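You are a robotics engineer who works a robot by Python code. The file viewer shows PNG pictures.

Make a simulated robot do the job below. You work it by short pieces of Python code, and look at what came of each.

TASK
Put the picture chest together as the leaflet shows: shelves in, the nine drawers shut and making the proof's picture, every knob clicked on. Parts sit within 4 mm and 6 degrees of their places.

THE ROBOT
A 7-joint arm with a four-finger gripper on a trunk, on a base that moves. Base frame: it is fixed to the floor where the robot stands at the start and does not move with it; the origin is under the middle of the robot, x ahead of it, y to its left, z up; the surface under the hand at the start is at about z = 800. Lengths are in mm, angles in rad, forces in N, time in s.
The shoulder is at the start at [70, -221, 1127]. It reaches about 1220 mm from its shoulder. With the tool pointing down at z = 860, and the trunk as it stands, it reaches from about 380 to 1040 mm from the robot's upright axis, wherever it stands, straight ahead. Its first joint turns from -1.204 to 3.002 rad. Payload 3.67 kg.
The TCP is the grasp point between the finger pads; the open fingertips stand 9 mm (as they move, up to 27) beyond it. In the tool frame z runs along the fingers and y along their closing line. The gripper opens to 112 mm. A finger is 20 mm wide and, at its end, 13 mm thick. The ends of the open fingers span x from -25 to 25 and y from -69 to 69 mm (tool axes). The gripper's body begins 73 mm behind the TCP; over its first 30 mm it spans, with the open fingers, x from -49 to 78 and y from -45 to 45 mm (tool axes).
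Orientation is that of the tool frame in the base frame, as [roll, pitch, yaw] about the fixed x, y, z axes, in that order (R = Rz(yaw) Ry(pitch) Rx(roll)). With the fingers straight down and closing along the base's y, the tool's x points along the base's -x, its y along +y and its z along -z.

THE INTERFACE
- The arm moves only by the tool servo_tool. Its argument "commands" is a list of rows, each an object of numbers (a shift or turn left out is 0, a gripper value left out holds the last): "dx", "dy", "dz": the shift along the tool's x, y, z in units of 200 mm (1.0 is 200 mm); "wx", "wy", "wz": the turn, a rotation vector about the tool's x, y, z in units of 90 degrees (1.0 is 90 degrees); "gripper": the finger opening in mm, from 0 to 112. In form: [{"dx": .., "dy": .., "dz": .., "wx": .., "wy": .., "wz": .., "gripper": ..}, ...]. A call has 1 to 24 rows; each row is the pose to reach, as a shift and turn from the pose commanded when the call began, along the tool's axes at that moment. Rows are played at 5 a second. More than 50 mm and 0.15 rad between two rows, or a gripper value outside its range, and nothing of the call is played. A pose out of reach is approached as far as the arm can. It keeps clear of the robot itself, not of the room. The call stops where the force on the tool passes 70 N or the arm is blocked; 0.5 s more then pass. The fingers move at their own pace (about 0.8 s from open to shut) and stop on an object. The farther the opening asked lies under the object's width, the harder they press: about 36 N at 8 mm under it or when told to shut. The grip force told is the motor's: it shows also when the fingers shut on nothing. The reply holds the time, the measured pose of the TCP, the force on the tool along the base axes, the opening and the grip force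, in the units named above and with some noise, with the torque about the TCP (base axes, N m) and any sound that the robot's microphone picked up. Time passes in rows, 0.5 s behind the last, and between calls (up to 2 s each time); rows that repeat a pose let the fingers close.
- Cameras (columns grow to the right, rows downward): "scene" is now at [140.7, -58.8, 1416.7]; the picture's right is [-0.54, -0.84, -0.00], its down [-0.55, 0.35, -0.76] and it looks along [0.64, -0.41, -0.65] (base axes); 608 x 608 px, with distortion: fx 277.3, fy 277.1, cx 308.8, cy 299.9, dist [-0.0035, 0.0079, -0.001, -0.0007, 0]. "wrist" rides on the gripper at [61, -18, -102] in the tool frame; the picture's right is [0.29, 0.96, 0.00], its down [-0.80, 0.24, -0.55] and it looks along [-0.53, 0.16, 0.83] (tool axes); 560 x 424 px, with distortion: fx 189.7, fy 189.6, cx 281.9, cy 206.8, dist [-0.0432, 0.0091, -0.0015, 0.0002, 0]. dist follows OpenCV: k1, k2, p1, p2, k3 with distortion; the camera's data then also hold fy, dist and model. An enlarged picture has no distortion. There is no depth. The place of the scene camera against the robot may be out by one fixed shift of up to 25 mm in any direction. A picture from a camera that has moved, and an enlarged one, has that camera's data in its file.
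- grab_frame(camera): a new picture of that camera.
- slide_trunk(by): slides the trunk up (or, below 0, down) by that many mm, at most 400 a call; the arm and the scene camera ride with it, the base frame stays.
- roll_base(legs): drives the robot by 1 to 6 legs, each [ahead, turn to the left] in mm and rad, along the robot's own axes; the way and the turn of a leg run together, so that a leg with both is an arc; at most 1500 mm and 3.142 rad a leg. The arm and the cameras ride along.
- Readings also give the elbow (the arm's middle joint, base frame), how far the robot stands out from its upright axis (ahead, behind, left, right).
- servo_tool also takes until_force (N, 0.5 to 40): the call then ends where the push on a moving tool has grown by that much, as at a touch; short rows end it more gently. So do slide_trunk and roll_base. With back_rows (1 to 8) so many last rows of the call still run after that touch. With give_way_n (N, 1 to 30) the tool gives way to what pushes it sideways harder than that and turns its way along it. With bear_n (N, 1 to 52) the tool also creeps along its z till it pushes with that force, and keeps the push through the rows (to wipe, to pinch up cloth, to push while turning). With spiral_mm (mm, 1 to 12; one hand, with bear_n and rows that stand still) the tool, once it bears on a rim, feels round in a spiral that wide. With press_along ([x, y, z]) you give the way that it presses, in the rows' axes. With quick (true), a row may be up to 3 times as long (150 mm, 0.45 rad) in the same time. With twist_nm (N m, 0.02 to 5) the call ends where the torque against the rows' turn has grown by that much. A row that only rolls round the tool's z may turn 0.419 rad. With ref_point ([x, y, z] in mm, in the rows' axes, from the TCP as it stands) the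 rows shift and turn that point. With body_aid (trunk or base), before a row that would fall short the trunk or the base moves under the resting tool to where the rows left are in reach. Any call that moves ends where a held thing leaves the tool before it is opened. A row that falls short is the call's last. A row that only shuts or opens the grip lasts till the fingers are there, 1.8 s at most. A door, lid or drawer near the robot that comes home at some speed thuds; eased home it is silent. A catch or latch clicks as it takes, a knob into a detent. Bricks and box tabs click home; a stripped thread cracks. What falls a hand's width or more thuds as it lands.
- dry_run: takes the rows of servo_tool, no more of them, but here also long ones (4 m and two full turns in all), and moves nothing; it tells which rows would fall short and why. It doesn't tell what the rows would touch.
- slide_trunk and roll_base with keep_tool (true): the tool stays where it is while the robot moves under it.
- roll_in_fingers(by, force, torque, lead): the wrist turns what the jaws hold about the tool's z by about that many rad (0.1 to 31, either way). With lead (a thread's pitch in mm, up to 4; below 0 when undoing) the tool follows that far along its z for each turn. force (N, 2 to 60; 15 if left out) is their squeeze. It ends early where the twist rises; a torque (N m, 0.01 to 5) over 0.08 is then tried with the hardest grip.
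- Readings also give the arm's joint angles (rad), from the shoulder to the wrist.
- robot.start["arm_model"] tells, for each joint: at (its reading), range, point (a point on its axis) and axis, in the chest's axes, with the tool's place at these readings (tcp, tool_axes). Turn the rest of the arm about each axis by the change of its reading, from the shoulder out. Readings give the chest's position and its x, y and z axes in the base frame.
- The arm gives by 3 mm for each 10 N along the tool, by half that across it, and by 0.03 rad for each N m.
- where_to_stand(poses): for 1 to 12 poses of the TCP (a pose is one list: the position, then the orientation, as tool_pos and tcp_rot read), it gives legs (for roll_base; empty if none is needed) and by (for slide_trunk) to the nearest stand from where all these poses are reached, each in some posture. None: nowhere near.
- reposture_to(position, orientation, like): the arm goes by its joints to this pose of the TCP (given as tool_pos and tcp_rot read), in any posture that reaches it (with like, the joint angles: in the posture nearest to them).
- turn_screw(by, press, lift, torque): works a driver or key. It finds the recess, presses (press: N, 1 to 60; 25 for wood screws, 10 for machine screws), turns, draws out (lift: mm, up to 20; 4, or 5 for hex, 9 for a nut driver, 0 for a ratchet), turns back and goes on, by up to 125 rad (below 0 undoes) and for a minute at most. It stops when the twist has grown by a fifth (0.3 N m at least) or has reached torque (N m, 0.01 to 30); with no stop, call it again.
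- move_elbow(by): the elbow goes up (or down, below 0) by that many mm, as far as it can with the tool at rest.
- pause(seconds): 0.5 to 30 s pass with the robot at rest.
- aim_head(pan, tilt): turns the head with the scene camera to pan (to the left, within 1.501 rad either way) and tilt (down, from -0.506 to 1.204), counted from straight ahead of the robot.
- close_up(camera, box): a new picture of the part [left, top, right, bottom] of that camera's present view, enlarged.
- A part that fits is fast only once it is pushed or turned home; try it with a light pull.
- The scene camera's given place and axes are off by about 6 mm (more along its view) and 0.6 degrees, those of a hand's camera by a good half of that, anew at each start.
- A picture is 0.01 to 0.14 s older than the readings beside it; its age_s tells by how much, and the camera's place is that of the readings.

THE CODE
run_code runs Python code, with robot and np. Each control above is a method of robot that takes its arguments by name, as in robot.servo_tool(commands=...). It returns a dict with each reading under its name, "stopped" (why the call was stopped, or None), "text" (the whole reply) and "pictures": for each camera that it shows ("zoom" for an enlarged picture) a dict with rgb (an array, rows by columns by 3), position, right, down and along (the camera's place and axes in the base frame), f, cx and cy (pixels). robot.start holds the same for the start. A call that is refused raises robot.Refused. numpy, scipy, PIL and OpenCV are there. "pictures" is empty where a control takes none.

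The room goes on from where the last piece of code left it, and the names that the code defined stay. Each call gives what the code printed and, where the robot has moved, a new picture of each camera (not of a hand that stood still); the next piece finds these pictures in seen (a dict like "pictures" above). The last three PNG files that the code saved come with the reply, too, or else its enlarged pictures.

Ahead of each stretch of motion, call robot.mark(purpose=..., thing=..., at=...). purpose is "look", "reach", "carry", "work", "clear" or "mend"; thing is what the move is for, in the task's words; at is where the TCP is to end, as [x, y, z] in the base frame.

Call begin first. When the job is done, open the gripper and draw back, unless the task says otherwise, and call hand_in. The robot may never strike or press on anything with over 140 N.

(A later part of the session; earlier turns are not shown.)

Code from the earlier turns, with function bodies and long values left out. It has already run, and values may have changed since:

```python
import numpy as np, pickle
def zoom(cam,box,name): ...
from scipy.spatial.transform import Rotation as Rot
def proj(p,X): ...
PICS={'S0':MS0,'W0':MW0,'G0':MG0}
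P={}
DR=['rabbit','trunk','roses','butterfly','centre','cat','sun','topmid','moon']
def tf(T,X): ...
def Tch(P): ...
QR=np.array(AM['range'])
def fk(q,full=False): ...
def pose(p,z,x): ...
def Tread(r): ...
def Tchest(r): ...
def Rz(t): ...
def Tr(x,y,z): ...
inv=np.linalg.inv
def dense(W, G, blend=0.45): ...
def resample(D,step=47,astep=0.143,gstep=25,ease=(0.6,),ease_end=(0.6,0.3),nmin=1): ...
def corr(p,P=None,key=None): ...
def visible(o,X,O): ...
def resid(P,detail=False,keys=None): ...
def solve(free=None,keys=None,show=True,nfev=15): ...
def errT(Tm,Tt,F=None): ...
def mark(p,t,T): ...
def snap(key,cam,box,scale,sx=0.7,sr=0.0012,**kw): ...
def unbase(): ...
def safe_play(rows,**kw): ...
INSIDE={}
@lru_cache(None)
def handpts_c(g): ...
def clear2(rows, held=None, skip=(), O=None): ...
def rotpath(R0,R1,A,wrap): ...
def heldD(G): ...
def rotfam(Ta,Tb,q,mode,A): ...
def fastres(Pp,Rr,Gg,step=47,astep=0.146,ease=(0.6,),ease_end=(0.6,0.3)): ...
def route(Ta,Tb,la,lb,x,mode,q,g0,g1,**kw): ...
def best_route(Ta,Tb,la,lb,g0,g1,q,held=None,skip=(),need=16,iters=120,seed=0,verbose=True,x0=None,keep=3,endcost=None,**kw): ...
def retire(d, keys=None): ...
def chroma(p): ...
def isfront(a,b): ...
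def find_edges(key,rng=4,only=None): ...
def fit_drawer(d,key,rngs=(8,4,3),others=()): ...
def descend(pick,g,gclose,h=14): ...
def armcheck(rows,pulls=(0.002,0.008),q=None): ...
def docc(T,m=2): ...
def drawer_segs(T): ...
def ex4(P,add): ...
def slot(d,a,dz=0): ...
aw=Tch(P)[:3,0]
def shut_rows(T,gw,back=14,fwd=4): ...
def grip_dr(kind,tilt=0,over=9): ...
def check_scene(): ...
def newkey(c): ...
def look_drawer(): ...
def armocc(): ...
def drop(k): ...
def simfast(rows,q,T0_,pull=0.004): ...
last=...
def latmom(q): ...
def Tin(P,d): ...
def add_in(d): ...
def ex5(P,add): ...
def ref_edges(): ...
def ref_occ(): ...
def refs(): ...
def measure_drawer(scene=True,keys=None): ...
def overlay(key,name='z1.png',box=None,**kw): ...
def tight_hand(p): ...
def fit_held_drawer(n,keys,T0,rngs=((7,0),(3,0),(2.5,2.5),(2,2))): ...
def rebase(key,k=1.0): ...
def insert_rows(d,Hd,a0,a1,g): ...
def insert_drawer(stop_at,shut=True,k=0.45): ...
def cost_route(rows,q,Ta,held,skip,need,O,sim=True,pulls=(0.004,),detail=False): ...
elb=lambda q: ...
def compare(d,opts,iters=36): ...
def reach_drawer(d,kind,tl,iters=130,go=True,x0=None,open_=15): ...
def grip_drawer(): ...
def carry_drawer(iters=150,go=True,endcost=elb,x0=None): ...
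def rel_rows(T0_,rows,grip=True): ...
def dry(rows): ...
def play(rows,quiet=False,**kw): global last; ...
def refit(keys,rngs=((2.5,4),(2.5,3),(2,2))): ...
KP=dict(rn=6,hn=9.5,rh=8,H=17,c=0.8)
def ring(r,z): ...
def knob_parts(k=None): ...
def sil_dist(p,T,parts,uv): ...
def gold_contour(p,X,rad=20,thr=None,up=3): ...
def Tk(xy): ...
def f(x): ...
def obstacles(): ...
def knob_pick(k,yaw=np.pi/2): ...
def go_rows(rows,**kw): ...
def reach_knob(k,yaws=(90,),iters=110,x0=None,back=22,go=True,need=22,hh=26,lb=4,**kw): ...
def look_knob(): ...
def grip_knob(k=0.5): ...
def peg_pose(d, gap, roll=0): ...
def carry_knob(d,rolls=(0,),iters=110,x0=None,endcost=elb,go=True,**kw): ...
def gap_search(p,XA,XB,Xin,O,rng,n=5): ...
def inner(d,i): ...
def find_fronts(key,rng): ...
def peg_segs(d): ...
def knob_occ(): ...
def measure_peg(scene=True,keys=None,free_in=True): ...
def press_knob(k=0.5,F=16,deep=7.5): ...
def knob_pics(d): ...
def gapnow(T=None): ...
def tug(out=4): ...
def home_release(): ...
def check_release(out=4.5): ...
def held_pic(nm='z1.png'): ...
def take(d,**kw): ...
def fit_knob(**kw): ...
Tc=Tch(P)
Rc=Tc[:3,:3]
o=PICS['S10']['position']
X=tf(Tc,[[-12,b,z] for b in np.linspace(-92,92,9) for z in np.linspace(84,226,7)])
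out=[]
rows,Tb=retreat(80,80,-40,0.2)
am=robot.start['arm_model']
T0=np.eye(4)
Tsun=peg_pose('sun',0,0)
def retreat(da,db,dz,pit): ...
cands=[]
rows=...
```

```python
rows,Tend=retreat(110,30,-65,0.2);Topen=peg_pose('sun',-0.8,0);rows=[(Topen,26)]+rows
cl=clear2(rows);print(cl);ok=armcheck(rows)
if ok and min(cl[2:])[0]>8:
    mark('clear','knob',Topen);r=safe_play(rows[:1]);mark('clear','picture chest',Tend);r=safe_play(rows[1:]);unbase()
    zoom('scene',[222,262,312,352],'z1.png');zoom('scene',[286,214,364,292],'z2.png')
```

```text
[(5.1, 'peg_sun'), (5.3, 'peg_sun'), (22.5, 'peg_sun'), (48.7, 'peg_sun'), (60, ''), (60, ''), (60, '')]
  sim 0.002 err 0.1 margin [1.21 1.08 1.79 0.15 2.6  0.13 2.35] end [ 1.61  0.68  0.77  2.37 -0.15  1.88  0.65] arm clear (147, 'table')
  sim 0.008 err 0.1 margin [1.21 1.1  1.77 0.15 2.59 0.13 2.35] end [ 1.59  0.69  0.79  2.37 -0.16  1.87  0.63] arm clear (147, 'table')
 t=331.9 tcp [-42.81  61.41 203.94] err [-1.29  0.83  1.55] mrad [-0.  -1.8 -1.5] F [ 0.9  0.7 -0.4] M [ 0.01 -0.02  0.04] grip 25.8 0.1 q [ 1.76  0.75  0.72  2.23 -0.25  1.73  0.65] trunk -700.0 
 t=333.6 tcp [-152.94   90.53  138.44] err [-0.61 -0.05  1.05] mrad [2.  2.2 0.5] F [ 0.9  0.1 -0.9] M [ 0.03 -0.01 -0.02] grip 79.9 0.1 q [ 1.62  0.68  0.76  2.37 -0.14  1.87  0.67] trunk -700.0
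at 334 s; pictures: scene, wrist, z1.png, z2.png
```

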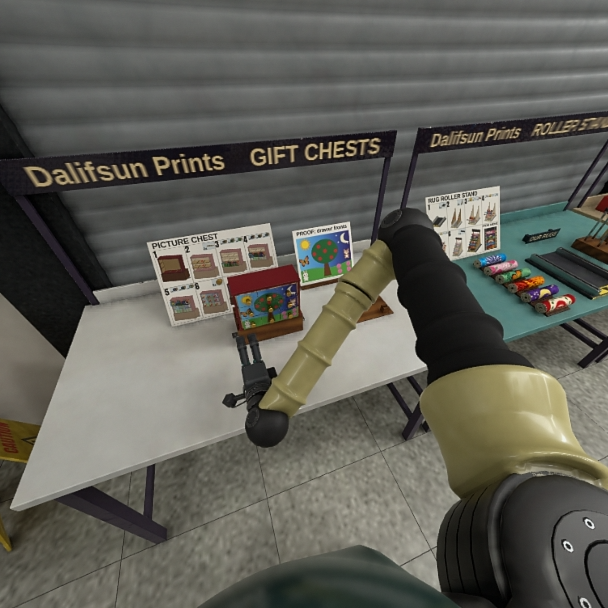

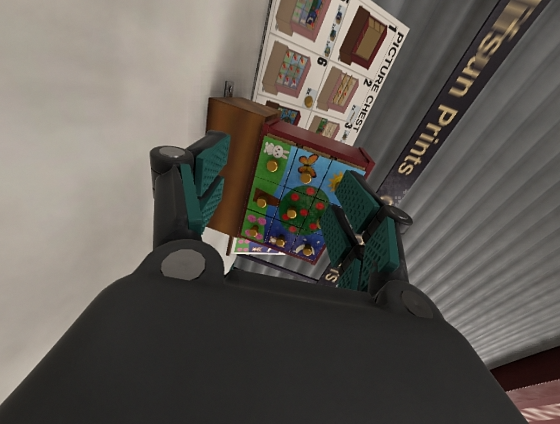

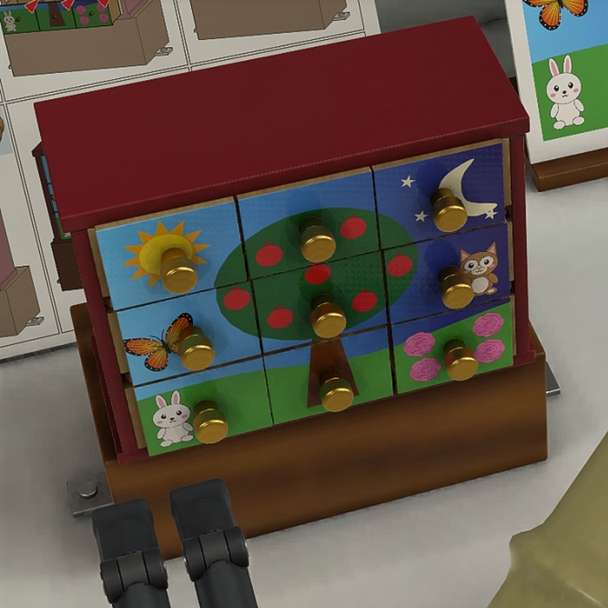

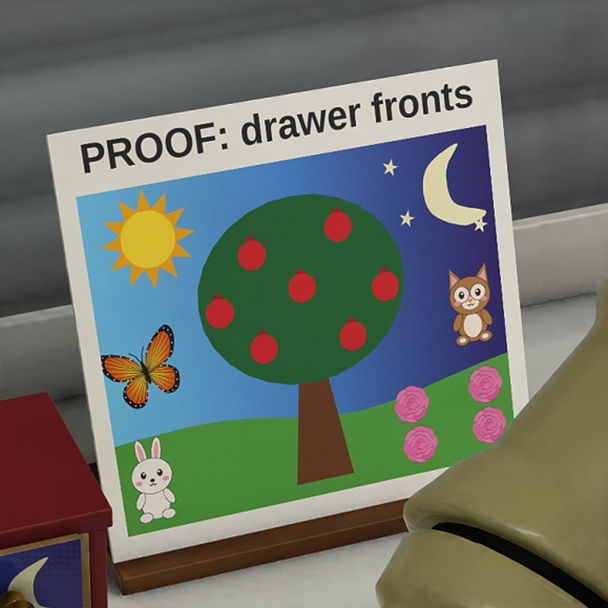

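```python
w={**robot.grab_frame(camera='wrist')['pictures']['wrist'],'cam':'wrist'};Xc=tf(Tc,[[-9,y,z] for y in(-108,108) for z in(76,236)]);uv=proj(corr(w),Xc)
box=np.r_[np.maximum(uv.min(0)-6,[90,0]),np.minimum(uv.max(0)+6,[470,285])];kw_,ks_=newkey('W'),newkey('S');snap(kw_,'wrist',box,6,sr=0.0018);snap(ks_,'scene',[218,258,319,359],6)
Tt=Tread(last);occ=[(Tc,(-8.2,-89,86),(0,89,224.5))]+knob_occ()+[(Tt,(-27,38,-70),(27,66,25)),(Tt,(-27,-66,-70),(27,-38,25))]
keys=[kw_,ks_]
for k_ in keys:
    PICS[k_].update(occ=occ+(armocc() if k_[0]=='S' else []),edges=[]);fr=[n for n in P if n.startswith(k_+'_')]
    for rg_ in ((9,5,3) if k_[0]=='W' else (4,3,2)):
        find_edges(k_,rg_,only=('ch',));find_fronts(k_,rg_);solve(fr,keys=[k_],show=False)
for it in range(2):
    solve([n for n in P if n.startswith(('in',)+tuple(k_+'_' for k_ in keys))],keys=keys,show=False)
    for k_ in keys: find_fronts(k_,3)
print({k_:np.array([P[f'in{k_}_{s_}'] for s_ in 'fbz']).round(1).tolist() for k_ in INSIDE})
sg=[tf(Tin(P,d_),np.r_[r_,r_[:1]]) for d_ in DR for r_ in (ring(KP['rh'],KP['H']-1),ring(KP['rn'],0))]
for k_,nm in zip(keys,('z1.png','z2.png')):
    e_=np.concatenate([r_ for l_,r_ in resid(P,True,[k_])]);print(k_,len(e_),np.median(np.abs(e_)).round(2))
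    PICS[k_]['edges']=ref_edges()[:-4];c_=corr(PICS[k_],P,k_);uv=proj(c_,Xc);lo_,hi_=uv.min(0)-15,uv.max(0)+15
    overlay(k_,nm,box=(*lo_,*hi_),extra=sg,gamma=0.7,s=1150/max(hi_-lo_));PICS[k_]['edges']=[]
zoom('scene',[143,215,280,335],'z3.png')
```

```text
cam in tool [  60.54  -19.26 -102.29] [-52.83  16.02  83.38] [28.95 95.71 -0.05] fk [  60.66  -18.8  -101.74]
{'rabbit': [-9.6, 59.8, -0.1], 'trunk': [-9.0, 0.2, -0.0], 'roses': [-9.3, -60.4, -0.0], 'cat': [-9.4, -60.3, -0.0], 'butterfly': [-8.8, 59.7, -0.1], 'centre': [-8.5, -0.3, -0.1], 'topmid': [-8.9, 0.4, 0.1], 'sun': [-9.1, 60.7, 0.2], 'moon': [-8.9, -59.4, 0.0]}
W65 108 0.21
S66 236 0.21
at 334 s; pictures: z1.png, z2.png, z3.png
```

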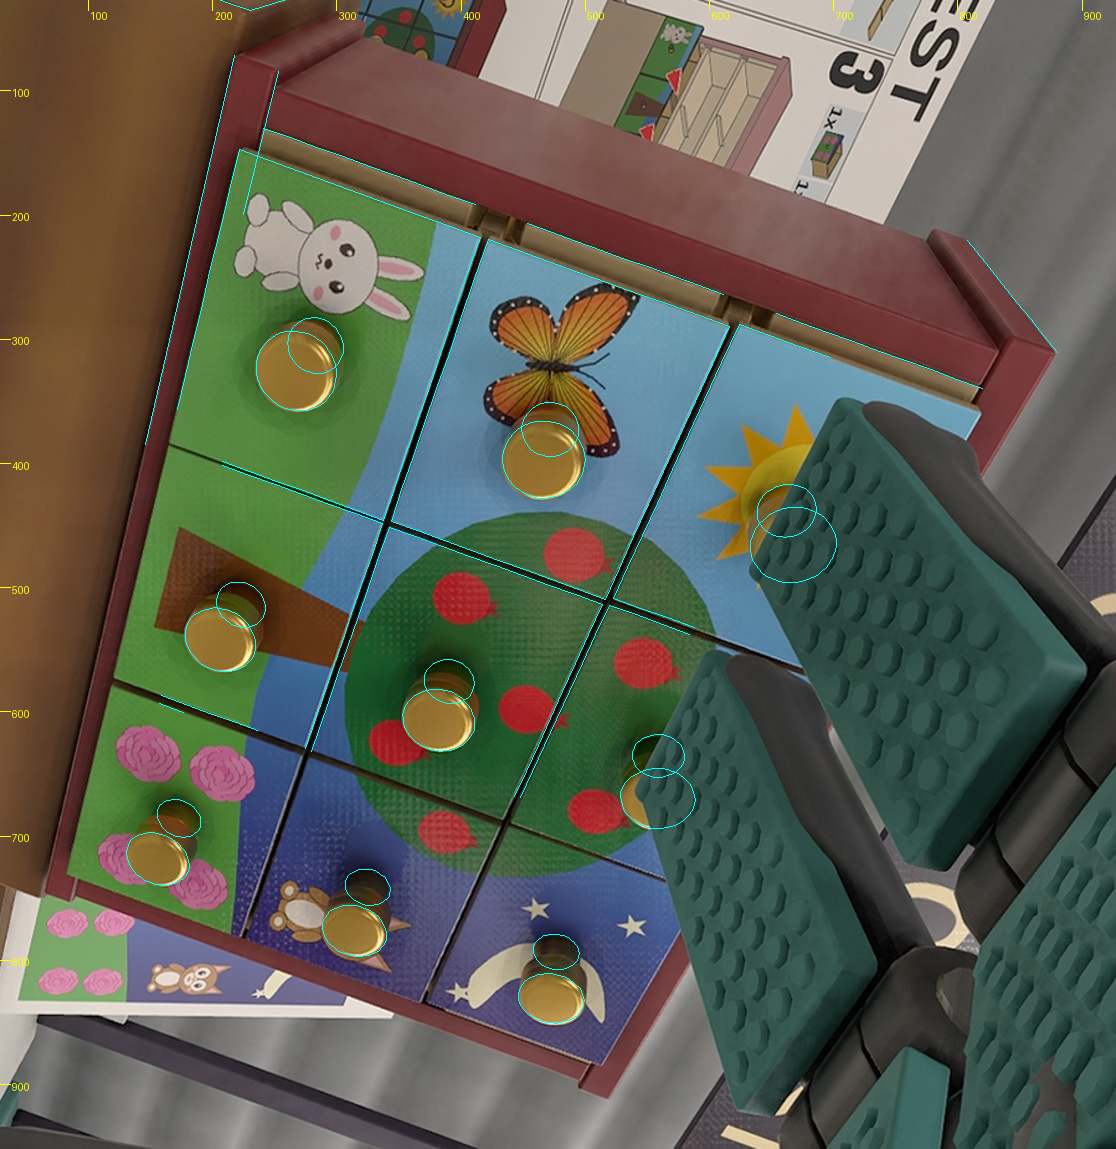

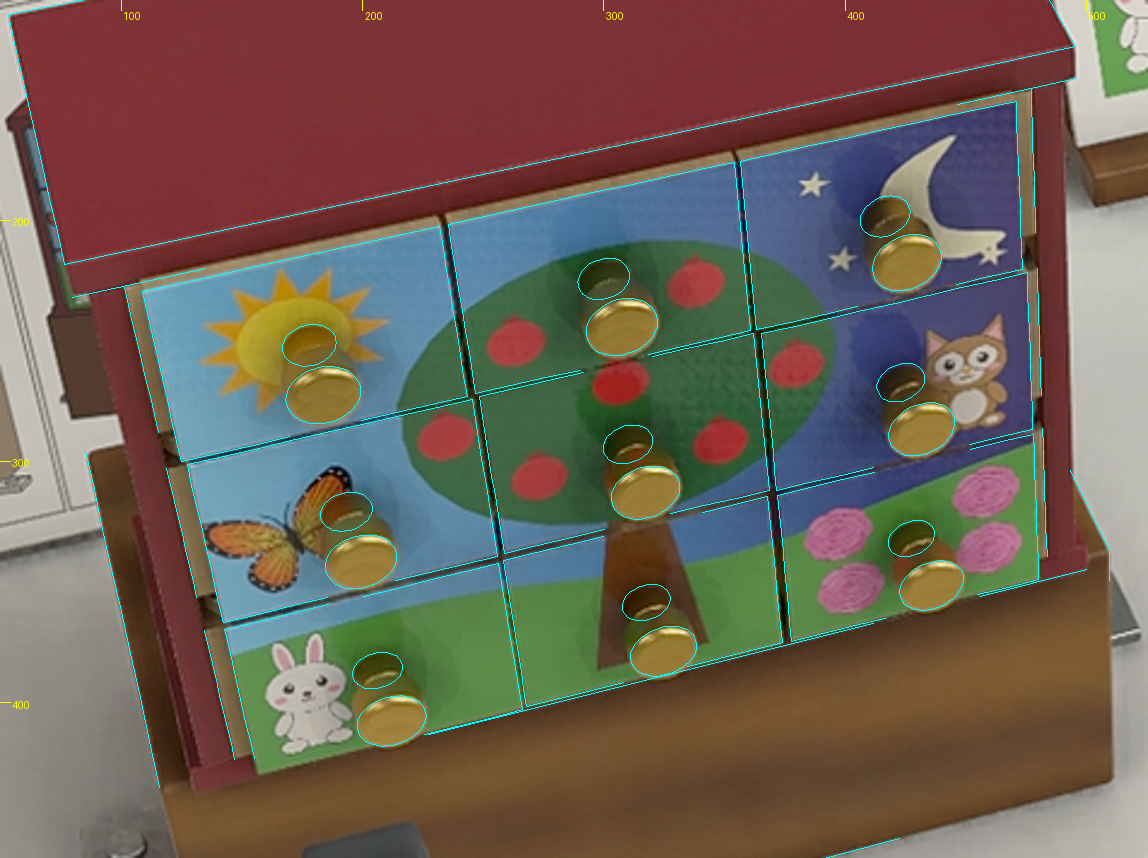

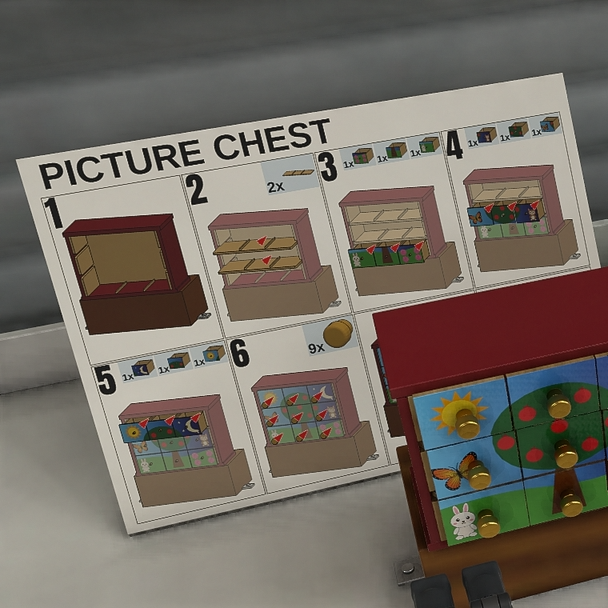

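Request:
hand_in()

```text
Handed in.
```

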